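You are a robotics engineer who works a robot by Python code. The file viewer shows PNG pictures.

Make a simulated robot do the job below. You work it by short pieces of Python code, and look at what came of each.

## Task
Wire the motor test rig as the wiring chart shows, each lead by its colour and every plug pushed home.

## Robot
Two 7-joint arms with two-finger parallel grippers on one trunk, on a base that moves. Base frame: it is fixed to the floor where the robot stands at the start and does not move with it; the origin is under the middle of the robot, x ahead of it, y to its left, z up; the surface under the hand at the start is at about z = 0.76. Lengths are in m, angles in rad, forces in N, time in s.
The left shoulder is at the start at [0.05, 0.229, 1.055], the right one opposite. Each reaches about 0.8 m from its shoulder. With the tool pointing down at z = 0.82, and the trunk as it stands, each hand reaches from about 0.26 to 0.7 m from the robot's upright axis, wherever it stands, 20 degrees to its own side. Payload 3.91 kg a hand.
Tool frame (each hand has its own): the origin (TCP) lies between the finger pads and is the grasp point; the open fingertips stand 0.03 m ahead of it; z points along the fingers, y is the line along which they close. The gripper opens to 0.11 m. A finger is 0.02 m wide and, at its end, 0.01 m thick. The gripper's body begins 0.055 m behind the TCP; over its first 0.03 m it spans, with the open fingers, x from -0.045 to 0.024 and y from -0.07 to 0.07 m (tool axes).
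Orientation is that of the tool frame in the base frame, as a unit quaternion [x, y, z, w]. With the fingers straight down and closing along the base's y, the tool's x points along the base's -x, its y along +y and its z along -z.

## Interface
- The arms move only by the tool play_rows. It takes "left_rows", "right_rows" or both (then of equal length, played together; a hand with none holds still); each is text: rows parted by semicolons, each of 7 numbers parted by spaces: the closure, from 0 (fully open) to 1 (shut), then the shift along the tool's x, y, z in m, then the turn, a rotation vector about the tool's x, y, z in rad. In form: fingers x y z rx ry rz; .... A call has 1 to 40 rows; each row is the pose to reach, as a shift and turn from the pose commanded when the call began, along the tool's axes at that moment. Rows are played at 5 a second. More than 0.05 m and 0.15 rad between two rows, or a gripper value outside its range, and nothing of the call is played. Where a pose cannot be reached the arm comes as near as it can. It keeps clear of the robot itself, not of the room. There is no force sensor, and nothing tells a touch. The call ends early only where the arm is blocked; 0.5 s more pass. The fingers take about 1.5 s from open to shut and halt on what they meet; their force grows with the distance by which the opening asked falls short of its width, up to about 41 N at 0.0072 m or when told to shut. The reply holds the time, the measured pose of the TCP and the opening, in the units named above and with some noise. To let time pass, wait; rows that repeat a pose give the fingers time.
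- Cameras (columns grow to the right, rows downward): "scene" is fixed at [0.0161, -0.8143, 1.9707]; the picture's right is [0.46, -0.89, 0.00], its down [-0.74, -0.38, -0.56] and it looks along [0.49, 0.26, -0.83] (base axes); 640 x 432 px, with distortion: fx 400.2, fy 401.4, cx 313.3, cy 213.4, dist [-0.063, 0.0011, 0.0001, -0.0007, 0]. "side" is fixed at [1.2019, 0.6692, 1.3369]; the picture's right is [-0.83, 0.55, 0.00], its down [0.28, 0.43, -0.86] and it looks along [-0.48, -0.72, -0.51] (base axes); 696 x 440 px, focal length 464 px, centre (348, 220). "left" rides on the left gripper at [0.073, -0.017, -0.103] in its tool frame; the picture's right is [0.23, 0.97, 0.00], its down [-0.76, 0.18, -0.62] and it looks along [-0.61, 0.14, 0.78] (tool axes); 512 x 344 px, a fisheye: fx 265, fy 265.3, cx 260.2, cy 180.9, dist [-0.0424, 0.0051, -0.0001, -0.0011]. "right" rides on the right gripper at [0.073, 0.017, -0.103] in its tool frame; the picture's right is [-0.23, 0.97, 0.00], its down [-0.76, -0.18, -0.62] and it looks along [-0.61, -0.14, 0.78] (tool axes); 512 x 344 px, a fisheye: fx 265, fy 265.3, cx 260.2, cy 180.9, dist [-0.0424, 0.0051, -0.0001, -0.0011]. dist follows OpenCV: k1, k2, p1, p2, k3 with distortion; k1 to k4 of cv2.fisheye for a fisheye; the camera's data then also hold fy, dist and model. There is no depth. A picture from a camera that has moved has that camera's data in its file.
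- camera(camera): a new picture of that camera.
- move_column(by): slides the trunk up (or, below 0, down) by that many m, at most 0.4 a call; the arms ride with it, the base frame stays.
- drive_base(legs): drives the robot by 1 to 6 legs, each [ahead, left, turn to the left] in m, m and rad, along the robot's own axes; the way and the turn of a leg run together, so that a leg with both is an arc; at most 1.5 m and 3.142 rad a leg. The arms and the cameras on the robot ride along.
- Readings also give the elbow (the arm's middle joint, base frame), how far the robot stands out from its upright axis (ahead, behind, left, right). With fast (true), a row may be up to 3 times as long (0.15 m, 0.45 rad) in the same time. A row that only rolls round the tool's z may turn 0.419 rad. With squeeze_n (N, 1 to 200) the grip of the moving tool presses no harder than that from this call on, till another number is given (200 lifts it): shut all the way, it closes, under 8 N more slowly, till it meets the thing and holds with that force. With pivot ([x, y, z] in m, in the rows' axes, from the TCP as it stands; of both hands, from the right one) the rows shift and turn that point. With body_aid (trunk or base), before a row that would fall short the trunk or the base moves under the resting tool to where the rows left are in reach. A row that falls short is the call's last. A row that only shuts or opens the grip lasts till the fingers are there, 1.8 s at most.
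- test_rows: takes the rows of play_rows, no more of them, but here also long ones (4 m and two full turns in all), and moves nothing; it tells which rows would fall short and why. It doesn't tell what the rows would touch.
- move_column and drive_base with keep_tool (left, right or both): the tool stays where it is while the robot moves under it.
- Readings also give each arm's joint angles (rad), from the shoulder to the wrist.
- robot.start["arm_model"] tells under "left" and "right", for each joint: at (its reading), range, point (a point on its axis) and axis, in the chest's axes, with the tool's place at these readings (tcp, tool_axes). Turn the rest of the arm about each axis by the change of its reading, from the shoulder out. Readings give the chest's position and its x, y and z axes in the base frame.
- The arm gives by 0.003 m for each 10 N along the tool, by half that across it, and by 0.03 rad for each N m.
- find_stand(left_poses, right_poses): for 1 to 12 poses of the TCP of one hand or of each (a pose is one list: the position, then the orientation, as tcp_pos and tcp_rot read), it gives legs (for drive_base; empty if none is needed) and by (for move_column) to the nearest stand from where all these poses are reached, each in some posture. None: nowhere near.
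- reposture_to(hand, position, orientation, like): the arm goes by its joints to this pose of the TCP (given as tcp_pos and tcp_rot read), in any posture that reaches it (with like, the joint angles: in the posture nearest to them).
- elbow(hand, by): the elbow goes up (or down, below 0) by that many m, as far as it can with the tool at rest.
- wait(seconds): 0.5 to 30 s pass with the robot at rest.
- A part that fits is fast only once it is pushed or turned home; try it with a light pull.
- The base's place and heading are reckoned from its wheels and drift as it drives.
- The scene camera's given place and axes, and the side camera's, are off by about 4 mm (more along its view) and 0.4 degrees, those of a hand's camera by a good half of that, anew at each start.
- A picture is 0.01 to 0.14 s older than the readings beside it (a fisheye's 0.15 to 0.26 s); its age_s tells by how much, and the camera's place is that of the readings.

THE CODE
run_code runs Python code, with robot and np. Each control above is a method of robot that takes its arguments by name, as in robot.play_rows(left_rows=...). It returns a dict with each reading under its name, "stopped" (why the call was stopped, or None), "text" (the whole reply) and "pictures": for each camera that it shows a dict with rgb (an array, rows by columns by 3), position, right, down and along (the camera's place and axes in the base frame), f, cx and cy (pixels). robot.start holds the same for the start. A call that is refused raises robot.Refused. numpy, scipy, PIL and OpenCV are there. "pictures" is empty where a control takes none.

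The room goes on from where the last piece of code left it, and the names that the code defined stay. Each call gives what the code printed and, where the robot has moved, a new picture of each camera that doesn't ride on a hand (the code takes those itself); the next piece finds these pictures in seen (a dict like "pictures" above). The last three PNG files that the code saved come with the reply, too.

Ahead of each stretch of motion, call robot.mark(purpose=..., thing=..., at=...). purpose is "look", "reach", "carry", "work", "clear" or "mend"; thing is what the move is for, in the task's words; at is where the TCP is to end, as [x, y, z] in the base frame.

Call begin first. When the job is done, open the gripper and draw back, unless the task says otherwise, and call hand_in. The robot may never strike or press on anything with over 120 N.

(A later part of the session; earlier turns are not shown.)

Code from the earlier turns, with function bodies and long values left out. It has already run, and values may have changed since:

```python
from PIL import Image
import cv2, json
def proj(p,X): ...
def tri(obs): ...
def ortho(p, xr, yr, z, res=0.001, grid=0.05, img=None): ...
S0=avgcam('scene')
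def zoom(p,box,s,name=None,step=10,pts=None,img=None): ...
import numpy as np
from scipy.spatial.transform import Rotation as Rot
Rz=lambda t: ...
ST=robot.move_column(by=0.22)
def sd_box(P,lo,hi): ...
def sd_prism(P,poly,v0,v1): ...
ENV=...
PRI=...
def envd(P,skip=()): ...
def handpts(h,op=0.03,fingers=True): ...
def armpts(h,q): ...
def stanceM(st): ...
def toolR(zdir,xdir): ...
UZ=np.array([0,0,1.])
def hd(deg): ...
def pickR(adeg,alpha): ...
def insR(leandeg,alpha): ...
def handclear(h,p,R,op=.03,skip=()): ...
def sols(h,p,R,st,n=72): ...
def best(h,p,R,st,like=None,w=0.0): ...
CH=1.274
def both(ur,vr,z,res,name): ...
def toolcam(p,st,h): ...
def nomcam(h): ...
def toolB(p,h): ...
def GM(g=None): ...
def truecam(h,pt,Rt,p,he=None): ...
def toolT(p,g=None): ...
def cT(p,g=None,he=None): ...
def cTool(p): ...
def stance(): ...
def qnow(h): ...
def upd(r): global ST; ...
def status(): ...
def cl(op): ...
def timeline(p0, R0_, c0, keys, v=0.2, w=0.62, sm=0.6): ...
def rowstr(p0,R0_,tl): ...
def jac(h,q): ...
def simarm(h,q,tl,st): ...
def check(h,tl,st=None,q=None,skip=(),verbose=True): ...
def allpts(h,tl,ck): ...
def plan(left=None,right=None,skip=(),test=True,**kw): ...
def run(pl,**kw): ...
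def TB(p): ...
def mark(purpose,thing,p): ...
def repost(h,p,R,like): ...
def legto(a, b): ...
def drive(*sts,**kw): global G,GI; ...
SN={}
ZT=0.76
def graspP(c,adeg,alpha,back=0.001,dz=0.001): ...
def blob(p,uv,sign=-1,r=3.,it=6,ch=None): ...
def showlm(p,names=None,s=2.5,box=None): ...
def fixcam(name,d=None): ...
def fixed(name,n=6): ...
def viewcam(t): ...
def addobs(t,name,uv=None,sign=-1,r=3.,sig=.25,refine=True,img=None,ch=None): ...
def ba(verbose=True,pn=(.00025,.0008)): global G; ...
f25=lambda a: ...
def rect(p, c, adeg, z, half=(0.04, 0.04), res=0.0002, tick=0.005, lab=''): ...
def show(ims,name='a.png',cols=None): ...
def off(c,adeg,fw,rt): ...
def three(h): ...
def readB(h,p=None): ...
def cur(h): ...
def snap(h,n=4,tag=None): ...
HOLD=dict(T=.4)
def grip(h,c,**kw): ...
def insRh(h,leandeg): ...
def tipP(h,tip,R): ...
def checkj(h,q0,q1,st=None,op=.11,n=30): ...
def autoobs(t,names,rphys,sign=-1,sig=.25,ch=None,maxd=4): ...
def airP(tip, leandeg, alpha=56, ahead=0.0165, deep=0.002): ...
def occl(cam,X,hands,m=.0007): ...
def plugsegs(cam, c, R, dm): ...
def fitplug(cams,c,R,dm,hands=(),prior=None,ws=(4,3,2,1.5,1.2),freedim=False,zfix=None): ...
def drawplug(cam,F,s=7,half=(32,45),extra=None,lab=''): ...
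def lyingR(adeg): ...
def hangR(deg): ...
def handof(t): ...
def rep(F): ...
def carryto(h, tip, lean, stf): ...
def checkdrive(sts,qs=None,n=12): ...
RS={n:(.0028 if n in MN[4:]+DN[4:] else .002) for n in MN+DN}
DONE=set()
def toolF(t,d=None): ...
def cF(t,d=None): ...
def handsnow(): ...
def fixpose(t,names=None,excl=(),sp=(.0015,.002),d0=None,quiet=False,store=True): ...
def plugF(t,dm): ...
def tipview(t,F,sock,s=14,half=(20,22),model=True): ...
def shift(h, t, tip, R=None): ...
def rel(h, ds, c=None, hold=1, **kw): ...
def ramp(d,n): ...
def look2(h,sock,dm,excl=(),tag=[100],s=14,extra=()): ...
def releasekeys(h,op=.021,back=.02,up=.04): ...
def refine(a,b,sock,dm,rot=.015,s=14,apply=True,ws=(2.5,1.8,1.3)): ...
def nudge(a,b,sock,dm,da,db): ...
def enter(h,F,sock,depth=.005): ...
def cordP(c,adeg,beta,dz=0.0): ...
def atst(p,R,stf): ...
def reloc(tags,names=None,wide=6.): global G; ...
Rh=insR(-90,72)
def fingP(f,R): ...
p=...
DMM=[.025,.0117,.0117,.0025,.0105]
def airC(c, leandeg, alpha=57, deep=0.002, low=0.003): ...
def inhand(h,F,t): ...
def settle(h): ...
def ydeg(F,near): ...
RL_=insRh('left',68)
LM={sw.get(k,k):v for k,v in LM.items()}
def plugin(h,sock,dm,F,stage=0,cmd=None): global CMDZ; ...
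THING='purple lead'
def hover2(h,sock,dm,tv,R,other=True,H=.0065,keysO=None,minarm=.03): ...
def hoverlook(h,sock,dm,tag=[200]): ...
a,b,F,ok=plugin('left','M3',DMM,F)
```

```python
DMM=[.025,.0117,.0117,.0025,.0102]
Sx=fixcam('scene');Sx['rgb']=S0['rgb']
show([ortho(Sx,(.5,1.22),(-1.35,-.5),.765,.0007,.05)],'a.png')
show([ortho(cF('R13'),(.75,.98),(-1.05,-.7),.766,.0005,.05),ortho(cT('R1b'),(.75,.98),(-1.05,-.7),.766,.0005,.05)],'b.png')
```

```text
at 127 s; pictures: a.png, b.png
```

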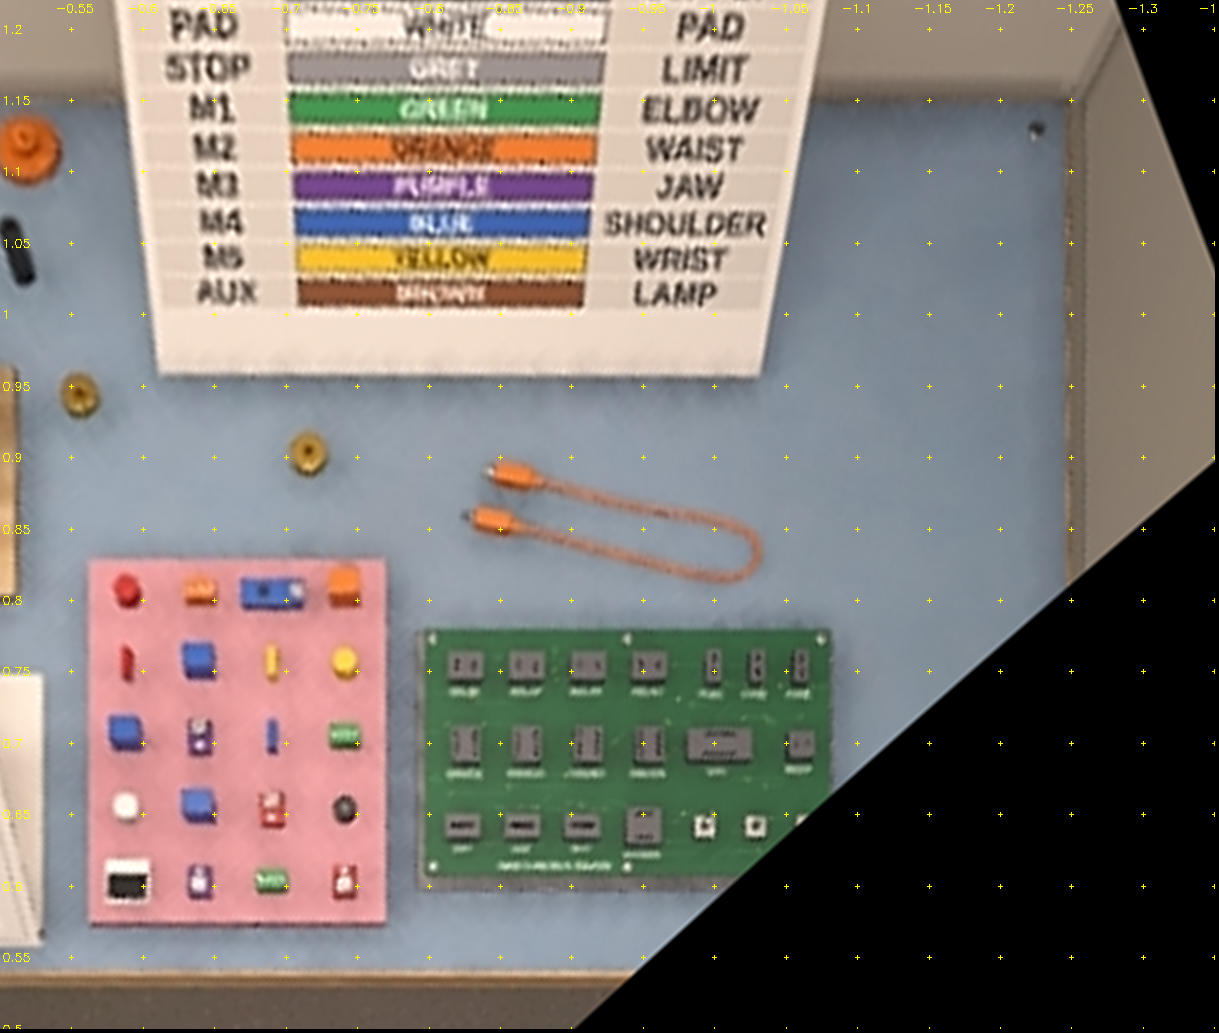

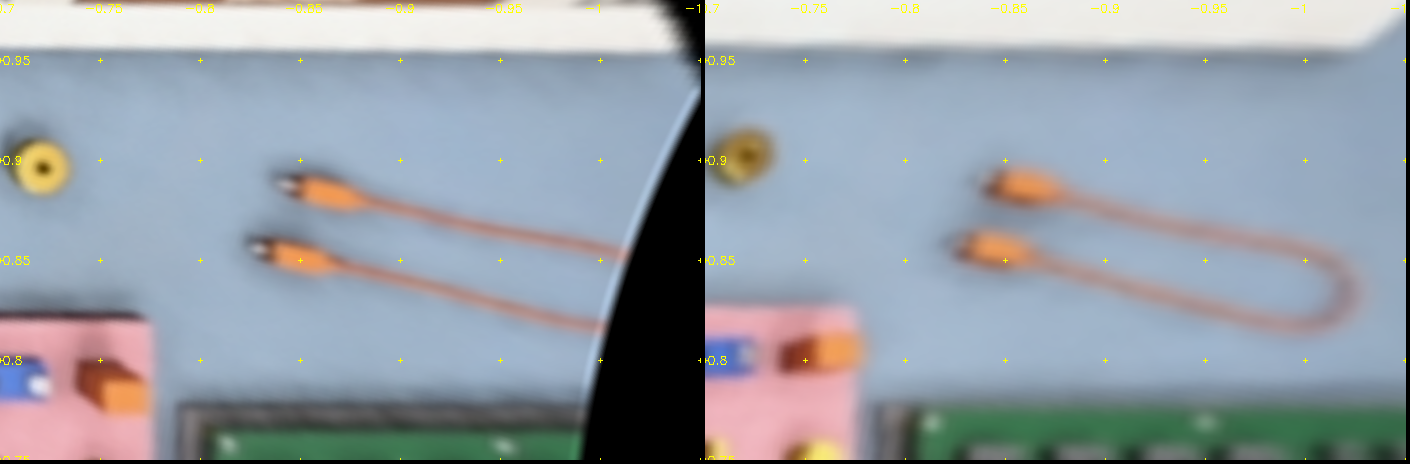

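```python
ENV['wall']=([1.162,-2,0],[1.5,2,2.5]);ENV['wallR']=([-1,-1.6,0],[1.5,-1.256,2.5]);ENV['pcb']=([.595,-1.085,.7],[.778,-.79,.795]);ENV['pink']=([.57,-.772,.7],[.828,-.56,.81])
PRI['chart']=([(.953,.76),(1.16,.76),(1.11,1.03),(1.09,1.03)],-1.035,-.61)
O1=np.array([.886,-.858]);AO=78
pg,Rg_=graspP(O1,AO,57,back=.001)
print(handclear('right',pg,Rg_,.024,('table',)))
pR,RR=cur('right');pL,RL=cur('left')
for ST3 in((.355,-.70,.08,CH),(.355,-.76,.08,CH),(.34,-.74,.2,CH)):
    kR=atst(pg+UZ*.30+[-.02,0,0],pickR(30,35),ST3)
    tl=timeline(pR,RR,cl(.021),[dict(p=pR+[0,-.03,.15]),dict(c=cl(.03),**kR)]);c1=check('right',tl)
    tl=timeline(pg+UZ*.30+[-.02,0,0],pickR(30,35),cl(.03),[dict(p=pg+UZ*.08,R=Rg_),dict(p=pg)]);c2=check('right',tl,ST3,c1['Q'][-1],skip=('table',))
    Ri=insR(-85,57)
    tl=timeline(pg,Rg_,1,[dict(p=pg+UZ*.12),dict(p=np.array([.86,-.86,1.08]),R=pickR(30,35)),dict(p=np.array([.84,-.80,1.25]),R=Ri)]);c3=check('right',tl,ST3,c2['Q'][-1],skip=('table',));print()
```

```text
(np.float64(0.02400810390684409), 'pcb', array([-0.017, -0.062, -0.063,  0.008]))
right rows 26 err 0.0001 arm 0.097 sign row 0 hand 0.047 knobs row 0 margin 0.44 j4 qend [ 1.9   1.06 -2.08  2.07  1.21 -0.8  -2.42]
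right rows 13 err 0.0168 arm 0.004 wallR row 2 hand 0.024 pcb row 12 margin 0.06 j3 qend [ 1.04  0.55 -2.2   0.73  0.36  0.88 -2.36]
right rows 32 err 0.0002 arm 0.023 wallR row 9 hand 0.025 pcb row 0 margin 0.03 j3 qend [ 2.23  0.76 -2.07  1.63 -0.66  1.17  2.2 ]

right rows 26 err 0.0001 arm 0.097 sign row 0 hand 0.047 knobs row 0 margin 0.46 j4 qend [ 1.92  0.86 -2.1   2.06  1.14 -0.81 -2.18]
right rows 13 err 0.0003 arm -0.018 wallR row 2 hand 0.024 pcb row 12 margin 0.03 j3 qend [ 1.15  0.4  -2.5   0.82  0.75  0.81 -2.49]
right rows 32 err 0.0001 arm 0.003 wallR row 8 hand 0.025 pcb row 0 margin 0.03 j3 qend [ 2.18  0.62 -2.01  1.6   2.47 -1.1  -0.84]

right rows 25 err 0.0000 arm 0.097 sign row 0 hand 0.047 knobs row 0 margin 0.40 j4 qend [ 1.94  1.11 -2.12  2.11  1.13 -0.85 -2.28]
right rows 13 err 0.0003 arm -0.015 wallR row 2 hand 0.024 pcb row 12 margin 0.04 j3 qend [ 1.09  0.61 -2.34  0.86  0.62  0.8  -2.49]
right rows 32 err 0.0017 arm -0.007 wallR row 9 hand 0.025 pcb row 0 margin 0.03 j3 qend [ 2.1   0.87 -1.87  1.67  2.3  -1.22 -0.75]
at 127 s; pictures: none, as the robot has not moved
```

```python
def topP(c,R,dz=.0015):
    # plug body centre c between the pads, lowest finger corner dz above the table
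    low=min((R@np.array([sx*.01,0,.03]))[2] for sx in(-1,1));mid=R@np.array([-.004*np.sign(R[2,0])*min(1,abs(R[2,0])/.4),0,.03])
    return np.array([c[0]-mid[0],c[1]-mid[1],ZT+dz-low])
O2=np.array([.855,-.842]);Ro=pickR(AO-180,20);po=topP(O2,Ro)
THING='orange lead'
Rw=insR(95,57)
pl=plan(left=releasekeys('left',back=.015,up=.05)+[dict(p=np.array([.85,-.2,1.12]),R=Rw,c=cl(.036),v=.16)],
        right=[dict(p=cur('right')[0]+[-.01,-.05,.07],v=.15),dict(p=np.array([.87,-.66,.99]),R=pickR(-100,0),v=.18),dict(p=po+UZ*.055,R=Ro,c=cl(.026),v=.16),HOLD],skip=('knobs',))
check('right',timeline(po+UZ*.055,Ro,cl(.026),[dict(p=po)]),q=pl['right']['ck']['Q'][-1],skip=('table',));
```

```text
left rows 21 err 0.0002 arm 0.048 sign row 2 hand 0.022 driver row 3 margin 0.54 j3 qend [ 1.9   0.55 -2.03  1.59  2.29 -0.86 -0.84]
right rows 21 err 0.0001 arm 0.096 sign row 0 hand 0.056 pink row 15 margin 0.24 j3 qend [ 1.37  0.87 -2.31  0.85  1.72 -0.92 -1.2 ]
arms apart 0.183 row 0; tips 0.199..0.687 end 0.687
test: every row is in reach
right rows 5 err 0.0001 arm 0.114 pink row 3 hand 0.031 pink row 4 margin 0.25 j3 qend [ 1.15  0.73 -2.23  0.56  1.84 -0.87 -1.33]
at 127 s; pictures: scene, side
```

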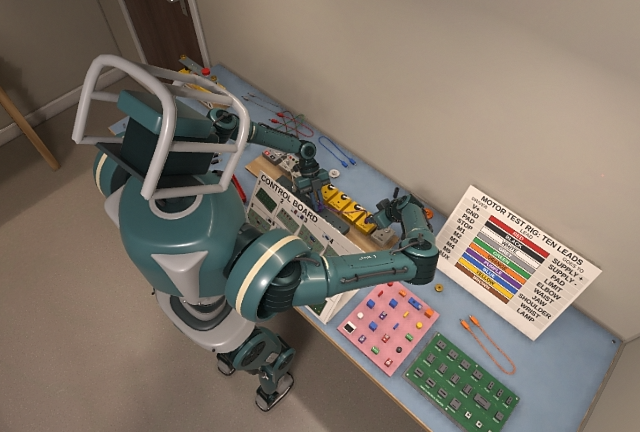

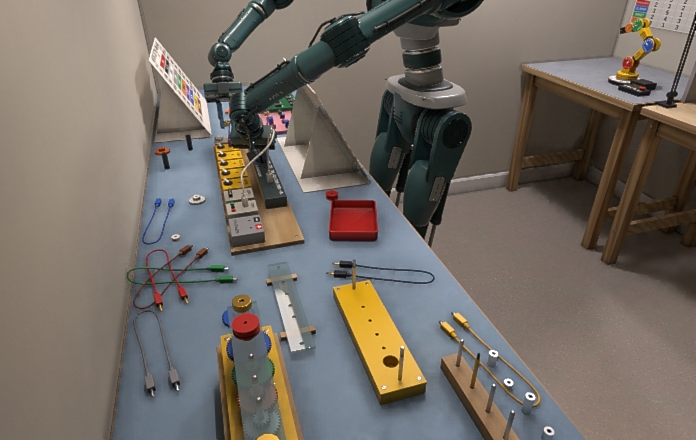

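```python
mark('reach',THING,po);run(pl)
snap('right',4,'R30');snap('left',4,'L30');S=fixed('scene',2);D=fixed('side',2)
F=fitplug([cT('R30')],np.r_[O2,.766],lyingR(AO),DMM,[handof('R30')],prior=[.006,.006,.0005,.01,.2,.01],ws=(5,3,2,1.5));rep(F)
show([drawplug(cT('R30'),F,5,(60,55)),rect(cT('R30'),O2,AO,.766,(.05,.05),.0002)],'a.png')
show([zoom(SN['L30'],(60,0,450,215),2.4,None,50),zoom(D,(195,90,305,240),3.6,None,20)],'b.png')
```

```text
["left joints allow a turn about the tool's z of: [2.269, -4.189]", "right joints allow a turn about the tool's z of: [4.189, -1.745]"]
left off target [-3.1  0.7  1.3] mm [-0.0028  0.0005 -0.0072] q [ 1.92  0.55 -2.05  1.6   2.32 -0.86 -0.86] op 0.0358
right off target [-3.6  2.   0.7] mm [-0.0007 -0.0022 -0.0072] q [ 1.32  0.93 -2.16  0.9   1.58 -0.97 -1.16] op 0.0255
c [ 0.8533 -0.8485  0.7658] tip [ 0.8586 -0.8264  0.7657] ax [ 0.232  0.973 -0.002] y [-0.014  0.005  1.   ] sd [0.14 0.29 0.49] [0.01  0.013 0.009] dm [25.  11.7 11.7  2.5 10.2] rms 0.37 n 10
at 131 s; pictures: scene, side, a.png, b.png
```

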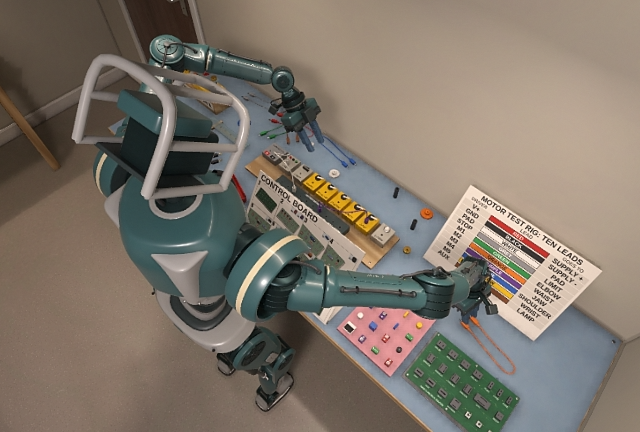

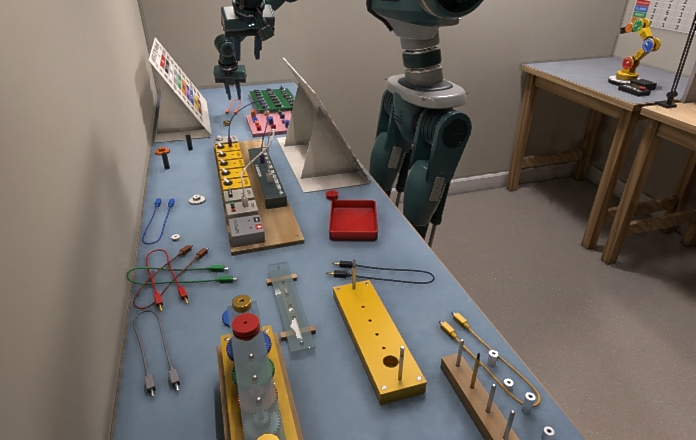

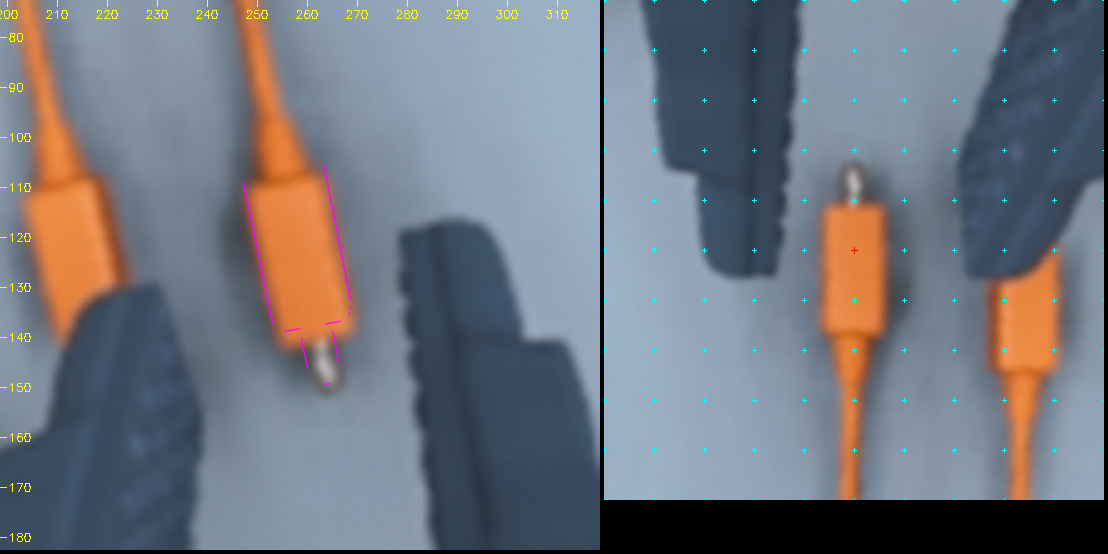

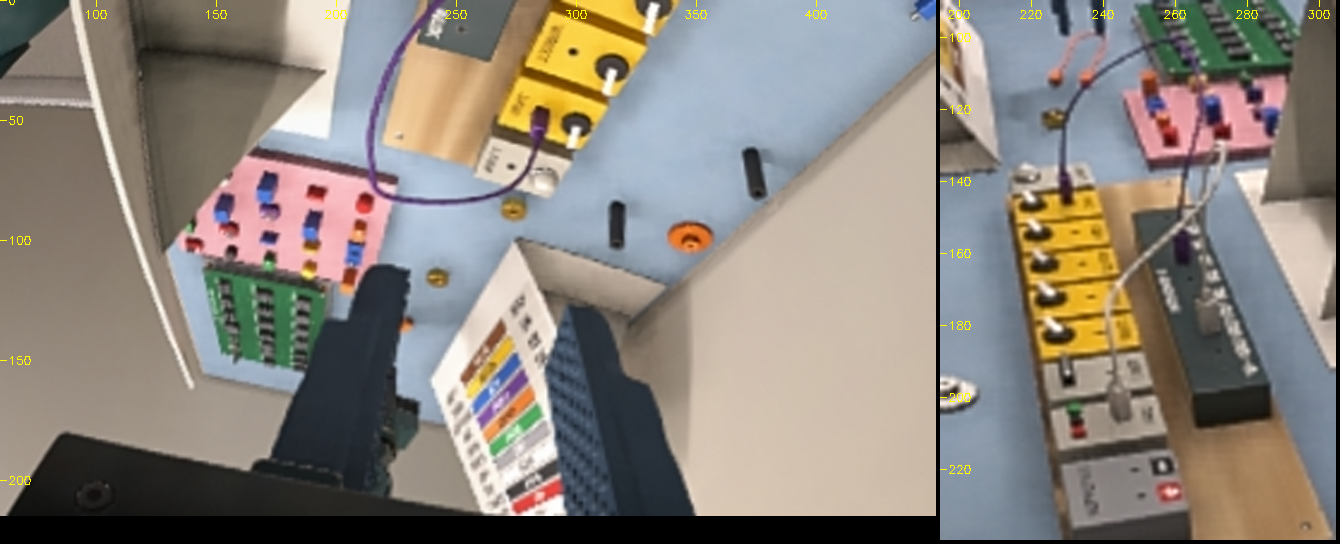

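```python
O2=off(O2,AO,-4.5,-.2);cO=off(O2,AO,-120,0)
show([rect(cT('R30'),cO,AO,.762,(.12,.05),.0004),rect(Sx,cO,AO,.762,(.12,.05),.0004)],'a.png')
pR,RR=cur('right');st=stance()
for dz in(-.08,-.11,-.14):
  for be in(30,38):
    pc,Rc=cordP(cO,AO-180,be);s2=(*st[:3],st[3]+dz)
    q1=simarm('right',qnow('right'),[(pR+UZ*(-dz)*s,RR,0) for s in np.linspace(0,1,8)],st)[-1,:7]
    print(dz,be,end=' ');check('right',timeline(pR,RR,cl(.02),[dict(p=pc+UZ*.04,R=Rc),dict(p=pc)]),s2,q1,skip=('table',))
```

```text
-0.08 30 right rows 8 err 0.0002 arm 0.121 pink row 6 hand 0.024 pcb row 6 margin 0.36 j3 qend [ 1.2   0.9  -2.15  0.49  1.65 -0.94 -1.47]
-0.08 38 right rows 8 err 0.0001 arm 0.095 pink row 6 hand 0.025 pcb row 6 margin 0.31 j3 qend [ 1.22  0.87 -2.23  0.56  1.49 -0.96 -1.27]
-0.11 30 right rows 8 err 0.0001 arm 0.121 pink row 6 hand 0.024 pcb row 6 margin 0.35 j3 qend [ 1.33  0.99 -2.19  0.66  1.57 -0.99 -1.41]
-0.11 38 right rows 8 err 0.0001 arm 0.095 pink row 6 hand 0.025 pcb row 6 margin 0.30 j3 qend [ 1.34  0.95 -2.25  0.72  1.42 -1.01 -1.22]
-0.14 30 right rows 8 err 0.0001 arm 0.121 pink row 6 hand 0.024 pcb row 6 margin 0.35 j3 qend [ 1.45  1.05 -2.21  0.77  1.5  -1.05 -1.38]
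-0.14 38 right rows 8 err 0.0001 arm 0.095 pink row 6 hand 0.025 pcb row 6 margin 0.29 j3 qend [ 1.45  1.02 -2.27  0.83  1.36 -1.08 -1.21]
at 131 s; pictures: a.png
```

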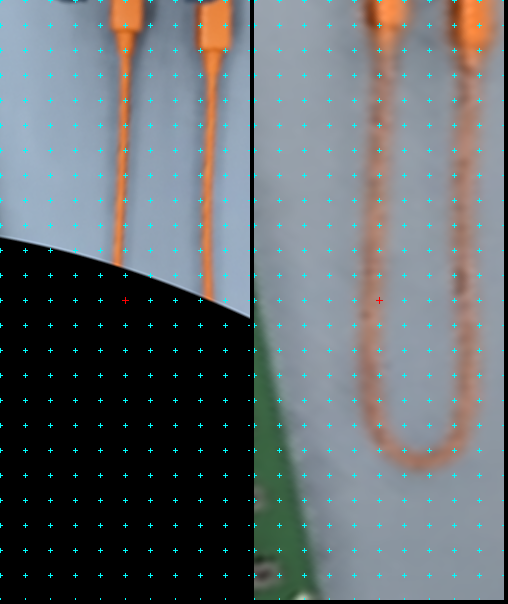

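```python
cO=off(cO,AO,0,-3.5);pc,Rc=cordP(cO,AO-180,32)
mark('reach',THING,pc)
upd(robot.move_column(by=-0.09,keep_tool='both'));status()
pl=plan(right=[dict(p=pc+UZ*.025,R=Rc,c=cl(.018),v=.12),HOLD],test=False,skip=('table',));run(pl)
snap('right',4,'R31')
show([rect(cT('R31'),cO,AO,.762,(.05,.05),.0002),zoom(SN['R31'],(180,60,340,210),3.3,None,20,proj(cT('R31'),np.r_[cO,.762]))],'a.png')
```

```text
t 132.9 stance [ 0.3559 -0.2891  0.0774  1.1848]
left p [ 0.8488 -0.1985  1.1205] z [ 0.044 -0.545 -0.837] x [-0.067  0.835 -0.547] op 0.0358 q [ 2.07  0.55 -2.    1.55  2.42 -1.02 -0.83] armclr 0.226 sign
right p [ 0.8529 -0.8336  0.8496] z [-0.071 -0.334 -0.94 ] x [-0.202 -0.918  0.342] op 0.0255 q [ 1.58  1.08 -2.18  1.14  1.48 -1.16 -1.12] armclr 0.147 chart
right rows 11 err 0.0002 arm 0.135 pink row 7 hand 0.027 pcb row 8 margin 0.35 j3 qend [ 1.36  1.01 -2.21  0.73  1.5  -1.   -1.34]
arms apart 0.436 row 7; tips 0.688..0.816 end 0.816
["right joints allow a turn about the tool's z of: [4.363, -1.571]"]
right off target [-0.5  0.5  0.3] mm [0.     0.0031 0.0034] q [ 1.31  1.02 -2.08  0.72  1.42 -1.03 -1.34] op 0.0179
at 135 s; pictures: scene, side, a.png
```

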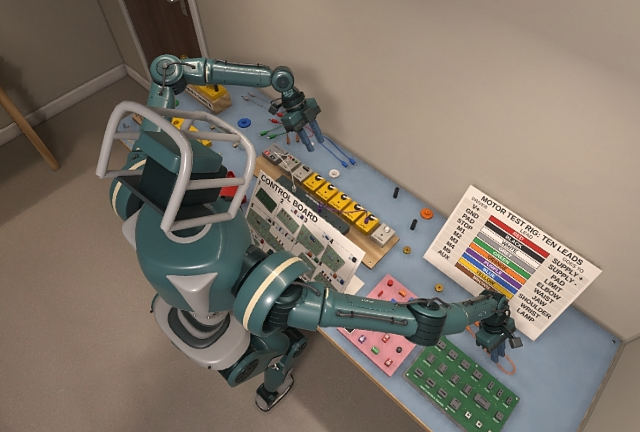

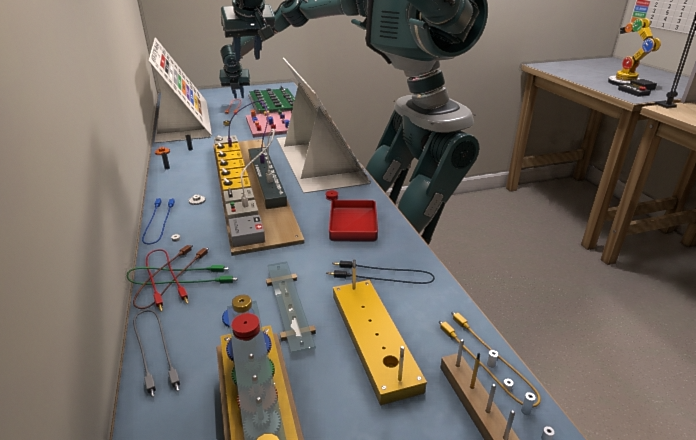

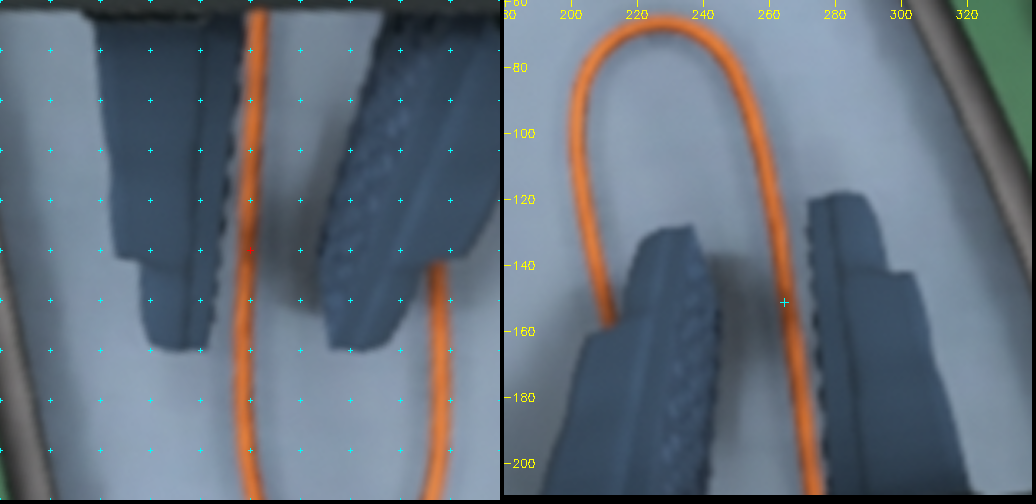

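```python
pc,Rc=cordP(off(cO,AO,0,-.8),AO-180,32,dz=-.0007)
pl=plan(right=[dict(p=pc,R=Rc,v=.04,c=cl(.015)),dict(T=.2)],test=False,skip=('table',));run(pl)
grip('right',1.0)
assert ST['right_opening']>.0008
p,R=cur('right');Rh=insR(-90,72);pin=np.array([.85,-.52,1.25])
mark('carry',THING,fingP(pin,Rh))
pl=plan(right=[dict(p=p+UZ*.04,v=.08),dict(p=p+[.005,.05,.14],v=.14),dict(p=p+[.01,.085,.23],v=.14)],test=False,skip=('table',));run(pl)
upd(robot.move_column(by=0.09));print(ST['right_opening'])
RL_=insR(90,57)
pl=plan(right=[dict(p=fingP([.845,-.80,1.19],pickR(-98,10)),R=pickR(-98,10),v=.15),dict(p=fingP(pin,Rh),R=Rh,v=.15),HOLD],left=[dict(T=1.5),dict(p=airC(pin+[0,.045+.075,-.05],90)[0],R=RL_,v=.12),HOLD],test=False,sm=1.0)
run(pl)
def views3(h,guess,t,o=None):
    global S,D
    snap(h,1,t);S=fixed('scene',1);D=fixed('side',1);ims=[]
    for c,hf,s in((cT(t),(70,70),4),(S,(40,50),5.6),(D,(30,50),5.6)):
        u=proj(c,guess);H,W=c['rgb'].shape[:2];x=int(np.clip(u[0],hf[0],W-hf[0]));y=int(np.clip(u[1],hf[1],H-hf[1]))
        ims.append(zoom(c,(x-hf[0],y-hf[1],x+hf[0],y+hf[1]),s,None,10,u))
    show(ims)
upd(robot.wait(seconds=1.0))
views3('left',pin+[0,.045,-.05],'L32')
```

```text
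right rows 8 err 0.0002 arm 0.113 pink row 5 hand 0.022 pcb row 3 margin 0.48 j3 qend [ 1.22  0.96 -2.07  0.62  1.47 -0.98 -1.36]
arms apart 0.435 row 5; tips 0.815..0.825 end 0.825
["right joints allow a turn about the tool's z of: [4.363, -1.571]"]
right off target [0.3 1.5 0.4] mm [-0.0052  0.001   0.0016] q [ 1.21  0.96 -2.05  0.61  1.46 -0.98 -1.36] op 0.0155
right opening 0.0005 t 137.9
Traceback (most recent call last):
  File "code79", line 5, in <module>
    assert ST['right_opening']>.0008
           ^^^^^^^^^^^^^^^^^^^^^^^^^
AssertionError
at 138 s; pictures: scene, side
```

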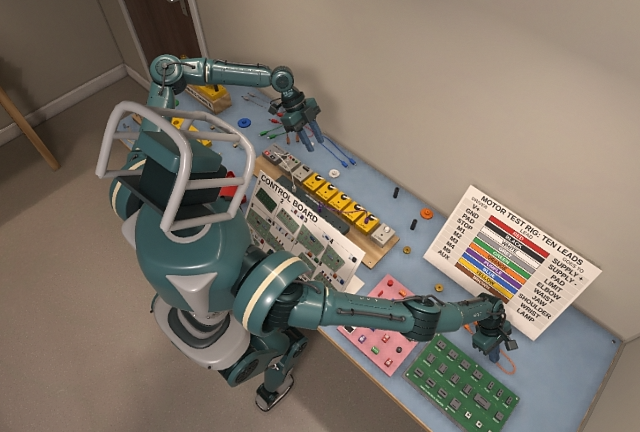

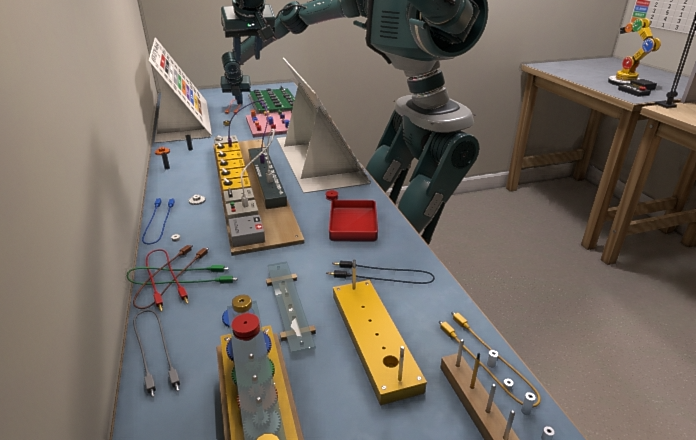

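```python
snap('right',4,'R32');S=fixed('scene',3)
p,R=cur('right');print('corner',p+R@np.array([-.01,0,.03]))
show([zoom(SN['R32'],(190,40,330,215),4.5,None,20),zoom(S,(455,300,530,385),9,None,10)])
```

```text
corner [ 0.8251 -0.961   0.7597]
at 138 s; pictures: a.png
```

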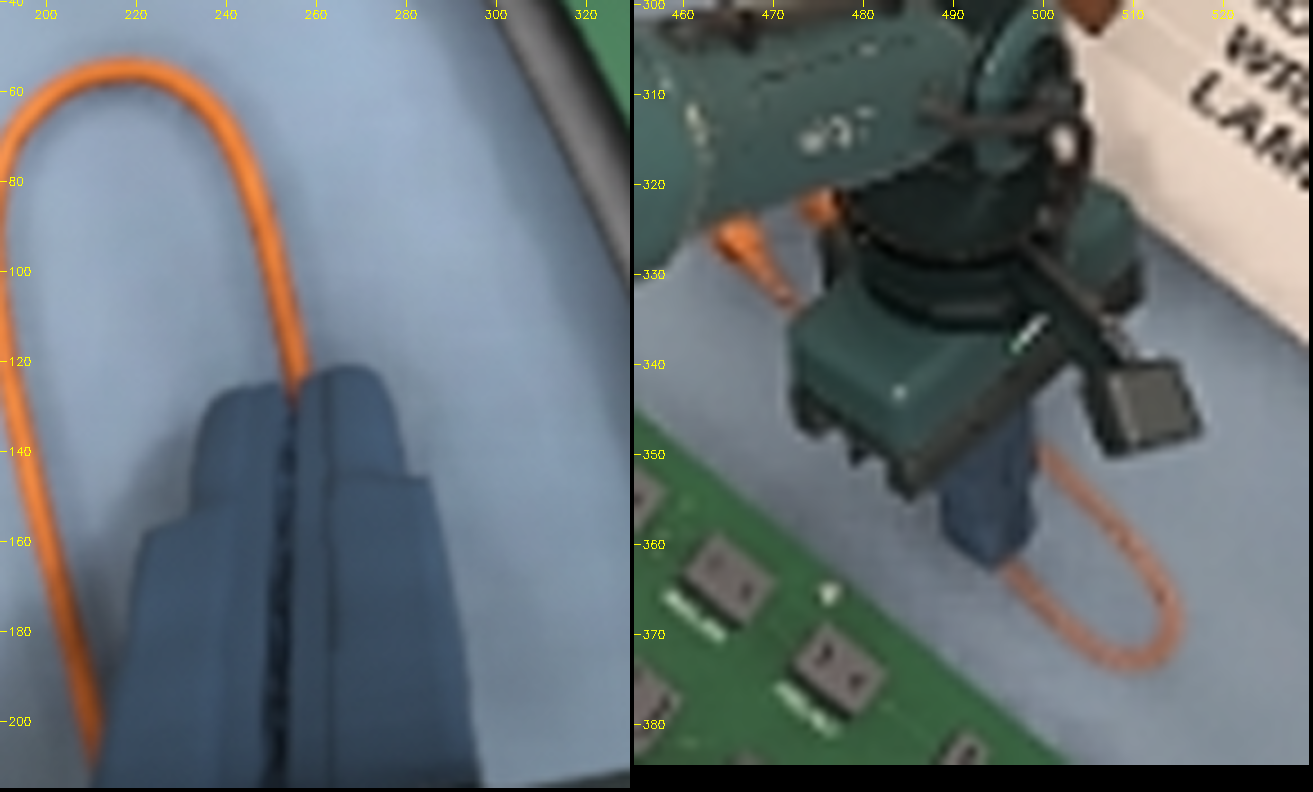

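```python
p,R=cur('right');Rh=insR(-90,72);pin=np.array([.85,-.52,1.25])
mark('carry',THING,fingP(pin,Rh))
pl=plan(right=[dict(p=p+UZ*.04,v=.08),dict(p=p+[.005,.03,.14],v=.14),dict(p=p+[.01,.06,.23],v=.14)],test=False,skip=('table',));run(pl)
snap('right',1,'R33');S=fixed('scene',1)
show([zoom(SN['R33'],(150,20,370,215),3.5,None,20),zoom(S,(440,250,550,385),5,None,10)])
```

```text
right rows 13 err 0.0002 arm 0.113 pink row 0 hand 0.030 pcb row 0 margin 0.40 j6 qend [ 1.89  1.24 -2.03  1.26  1.18 -1.61 -1.28]
arms apart 0.434 row 0; tips 0.702..0.824 end 0.702
["right joints allow a turn about the tool's z of: [4.363, -1.745]"]
right off target [ 0.4 -2.5 -0.7] mm [ 0.0002 -0.0024  0.0019] q [ 1.85  1.25 -1.98  1.25  1.16 -1.62 -1.3 ] op 0.0006
at 141 s; pictures: scene, side, a.png
```

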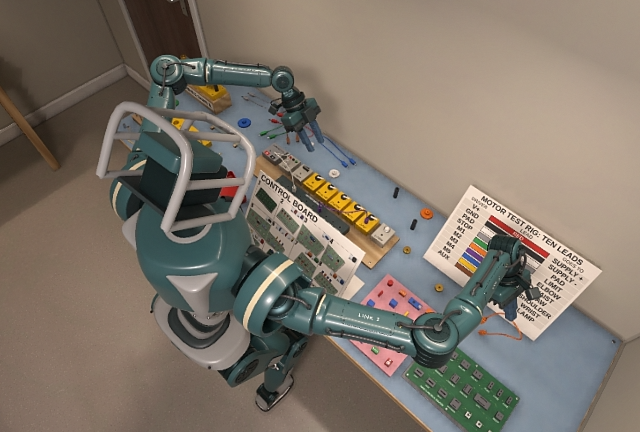

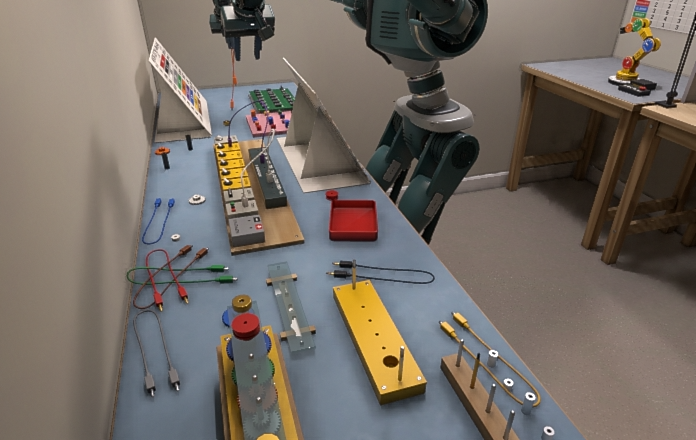

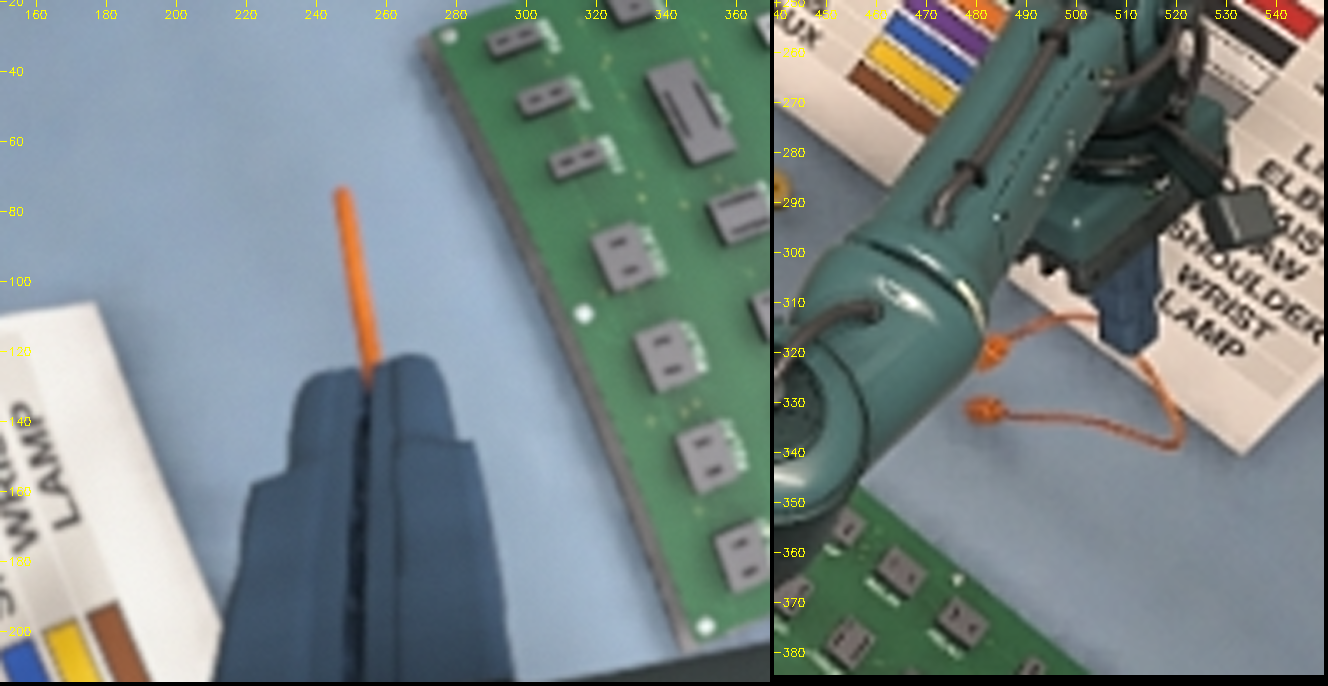

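```python
upd(robot.move_column(by=0.09));print(ST['right_opening'])
RL_=insR(90,57)
pl=plan(right=[dict(p=fingP([.845,-.78,1.19],pickR(-98,10)),R=pickR(-98,10),v=.15),dict(p=fingP(pin,Rh),R=Rh,v=.15),HOLD],left=[dict(T=1.5),dict(p=airC(pin+[0,.045+.075,-.06],90)[0],R=RL_,v=.12),HOLD],test=False,sm=1.0)
run(pl)
def views3(h,guess,t):
    global S,D
    snap(h,1,t);S=fixed('scene',1);D=fixed('side',1);ims=[]
    for c,hf,s in((cT(t),(70,70),4),(S,(40,50),5.6),(D,(30,50),5.6)):
        u=proj(c,guess);H,W=c['rgb'].shape[:2];x=int(np.clip(u[0],hf[0],W-hf[0]));y=int(np.clip(u[1],hf[1],H-hf[1]))
        ims.append(zoom(c,(x-hf[0],y-hf[1],x+hf[0],y+hf[1]),s,None,10,u))
    show(ims)
upd(robot.wait(seconds=1.0))
views3('left',pin+[0,.045,-.06],'L32')
```

```text
0.0006
left rows 23 err 0.0001 arm 0.259 wall row 19 hand 0.196 sign row 0 margin 0.40 j5 qend [ 2.01  0.05 -1.92  1.23  2.46 -0.98 -0.72]
right rows 23 err 0.0001 arm 0.251 wall row 0 hand 0.213 chart row 0 margin 0.13 j6 qend [ 2.02  0.97 -1.62  1.51  2.06 -1.7  -0.86]
arms apart 0.132 row 20; tips 0.142..0.705 end 0.142
["left joints allow a turn about the tool's z of: [2.443, -3.84]", "right joints allow a turn about the tool's z of: [4.014, -2.094]"]
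left off target [ 0.1 -0.2 -1.2] mm [-0.0024  0.0042  0.0008] q [ 1.98  0.06 -1.87  1.22  2.4  -1.   -0.69] op 0.0358
right off target [ 1.1  1.5 -0.1] mm [-0.0038 -0.0026 -0.002 ] q [ 2.02  0.97 -1.61  1.51  2.06 -1.71 -0.85] op 0.0005
at 150 s; pictures: scene, side, a.png
```

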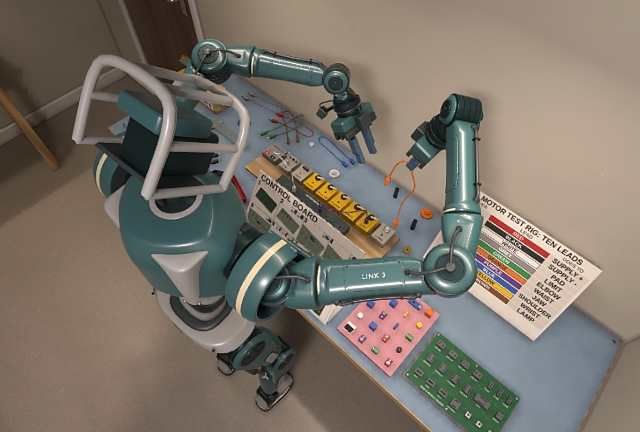

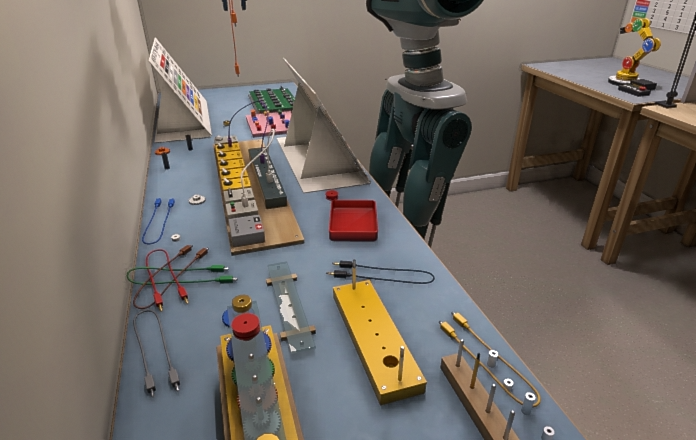

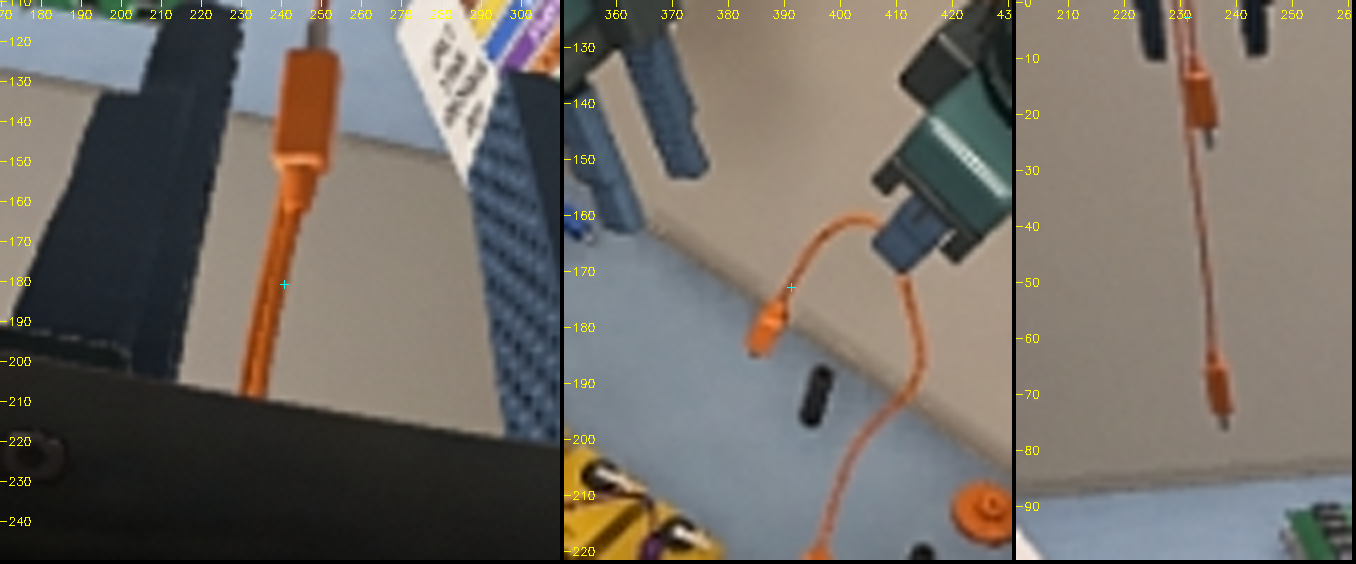

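```python
def airF(F,near,alpha=57,deep=.002,low=.003,maxtilt=.2):
    ld=ydeg(F,near);pa,Ra=airC(F['c'],ld,alpha,deep,low)
    d=hd(ld);t=np.clip(np.arcsin(F['ax']@d),-maxtilt,maxtilt);t=0 if abs(t)<.04 else t
    Rt=Rot.from_rotvec(np.cross(-UZ,d)*t).as_matrix()
    return F['c']+Rt@(pa-F['c']),Rt@Ra,ld
def airgrab(h,t,seeds,dm,near,use=(1,1),tilt=.1,tag=[300],**kw):
    global S,D
    cams=[cT(t)]+[c for c,u in zip((S,D),use) if u]
    X,e=tri(list(zip(cams,seeds)));print(X,e)
    F=fitplug(cams,X,hangR(near),dm,[handof(t)],prior=[.003,.003,.003,tilt,tilt,.35],ws=(3,2,1.5,1.2));rep(F);ims=[drawplug(cT(t),F,6)]
    pa,Ra,ld=airF(F,near,**kw);print('lean',round(ld,1));X=F['c'].copy()
    pl=plan(**{h:[dict(p=pa+hd(ld)*.022,R=Ra,v=.09),dict(p=pa,v=.05,c=cl(.028)),HOLD]},test=False)
    mark('reach',THING+', hanging plug',pa);run(pl)
    tag[0]+=1;t2='%s%d'%(h[0].upper(),tag[0]);snap(h,2,t2);S=fixed('scene',2);D=fixed('side',2)
    cams=[cT(t2)]+[c for c,u in zip((S,D),use) if u]
    F=fitplug(cams,X,F['R'],dm,handsnow(),prior=[.002,.002,.002,.03,.03,.15],ws=(3,2,1.5,1.2));rep(F)
    inhand(h,F,t2);print('want centre',Ra.T@(X-pa))
    show(ims+[drawplug(cT(t2),F,6,half=(48,45)),drawplug(S,F,13,(12,20)),drawplug(D,F,13,(12,20))]);return F,t2
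F,t=airgrab('left','L32',[(246.5,138),(387,179.7),(233.7,17)],DMM,90)
```

```text
[ 0.8492 -0.4675  1.1544] [array([0.77, 0.58]), array([-0.48,  0.5 ]), array([-0.29, -0.24])]
c [ 0.8486 -0.468   1.153 ] tip [ 0.8467 -0.464   1.1308] ax [-0.084  0.175 -0.981] y [-0.13   0.974  0.185] sd [0.11 0.26 0.2 ] [0.031 0.011 0.021] dm [25.  11.7 11.7  2.5 10.2] rms 0.26 n 35
lean 97.6
left rows 11 err 0.0001 arm 0.259 wall row 0 hand 0.169 sign row 4 margin 0.13 j2 qend [ 1.99 -0.27 -1.97  0.95  2.38 -1.08 -0.48]
arms apart 0.050 row 8; tips 0.116..0.140 end 0.116
["left joints allow a turn about the tool's z of: [2.618, -2.269]"]
left off target [-0.2  0.2  0.9] mm [-0.0032 -0.0017  0.0002] q [ 1.97 -0.27 -1.94  0.95  2.34 -1.09 -0.47] op 0.0287
c [ 0.8489 -0.4692  1.1517] tip [ 0.8476 -0.4661  1.1293] ax [-0.056  0.139 -0.989] y [-0.253  0.956  0.149] sd [0.1  0.26 0.24] [0.011 0.006 0.017] dm [25.  11.7 11.7  2.5 10.2] rms 0.26 n 36
left TIP [ 0.0073 -0.0006  0.0498] AX [ 0.513 -0.038  0.857] centre [-0.0044  0.0003  0.0304]
want centre [-0.0039 -0.      0.0277]
at 152 s; pictures: scene, side, a.png
```

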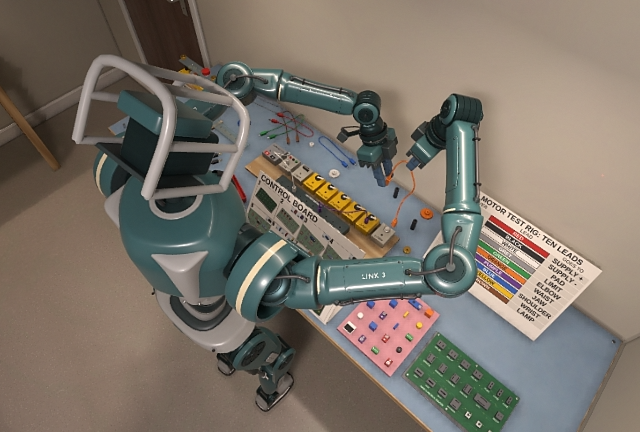

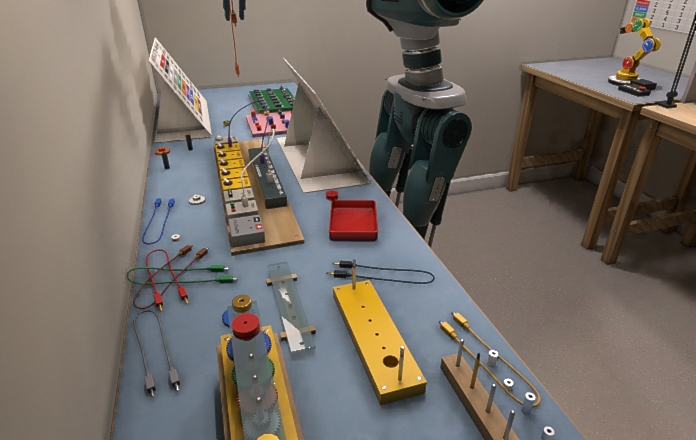

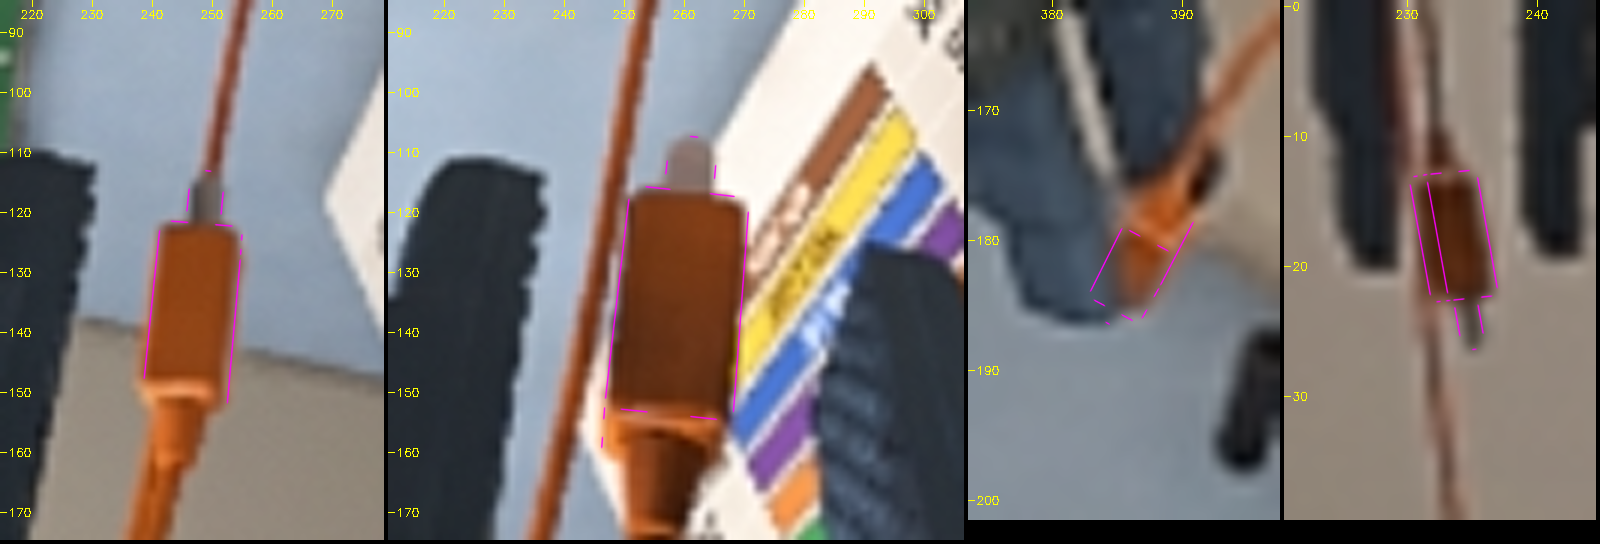

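```python
def handover(h,tip,lean,olean,dmx=None):
    # h has just shut on a plug; the other hand lets the cord go and goes before the hanging plug
    o='right' if h=='left' else 'left';R=insRh(h,lean);tip=np.array(tip);d=hd(olean)
    ex=tip+d*.043+UZ*(-.230);pa,Ra=airC(ex,olean);p,Ro=cur(o)
    k={h:[dict(T=1.0),dict(p=tipP(h,tip,R),R=R,v=.05,w=.2)],
       o:[dict(c=cl(.016),T=.4),dict(T=.4),dict(p=p+d*.06+UZ*.012,c=cl(.036),v=.09),dict(p=pa+d*.055,R=Ra,v=.15),HOLD]}
    pl=plan(**k,test=False);mark('reach',THING+', second plug',pa);run(pl);return ex
grip('left',1.0);settle('left')
ex=handover('left',[.85,-.45,1.18],92,-88)
views3('right',ex,'R34')
```

```text
left opening 0.0107 t 153.0
left rows 24 err 0.0001 arm 0.263 wall row 12 hand 0.181 sign row 0 margin 0.13 j2 qend [ 1.99 -0.11 -1.83  1.05  2.38 -1.07 -0.61]
right rows 24 err 0.0002 arm 0.169 sign row 20 hand 0.090 sign row 21 margin 0.23 j6 qend [ 1.38  1.1  -1.77  1.45  2.15 -1.05 -1.45]
arms apart 0.049 row 3; tips 0.115..0.277 end 0.277
["left joints allow a turn about the tool's z of: [2.443, -3.84]", "right joints allow a turn about the tool's z of: [4.712, -1.571]"]
left off target [-0.3 -1.4  1.9] mm [0.0042 0.0044 0.0028] q [ 1.97 -0.12 -1.81  1.03  2.35 -1.09 -0.6 ] op 0.0107
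right off target [-1.7  0.7 -0.7] mm [0.0012 0.0018 0.0012] q [ 1.4   1.11 -1.79  1.45  2.16 -1.03 -1.45] op 0.036
at 158 s; pictures: scene, side, a.png
```

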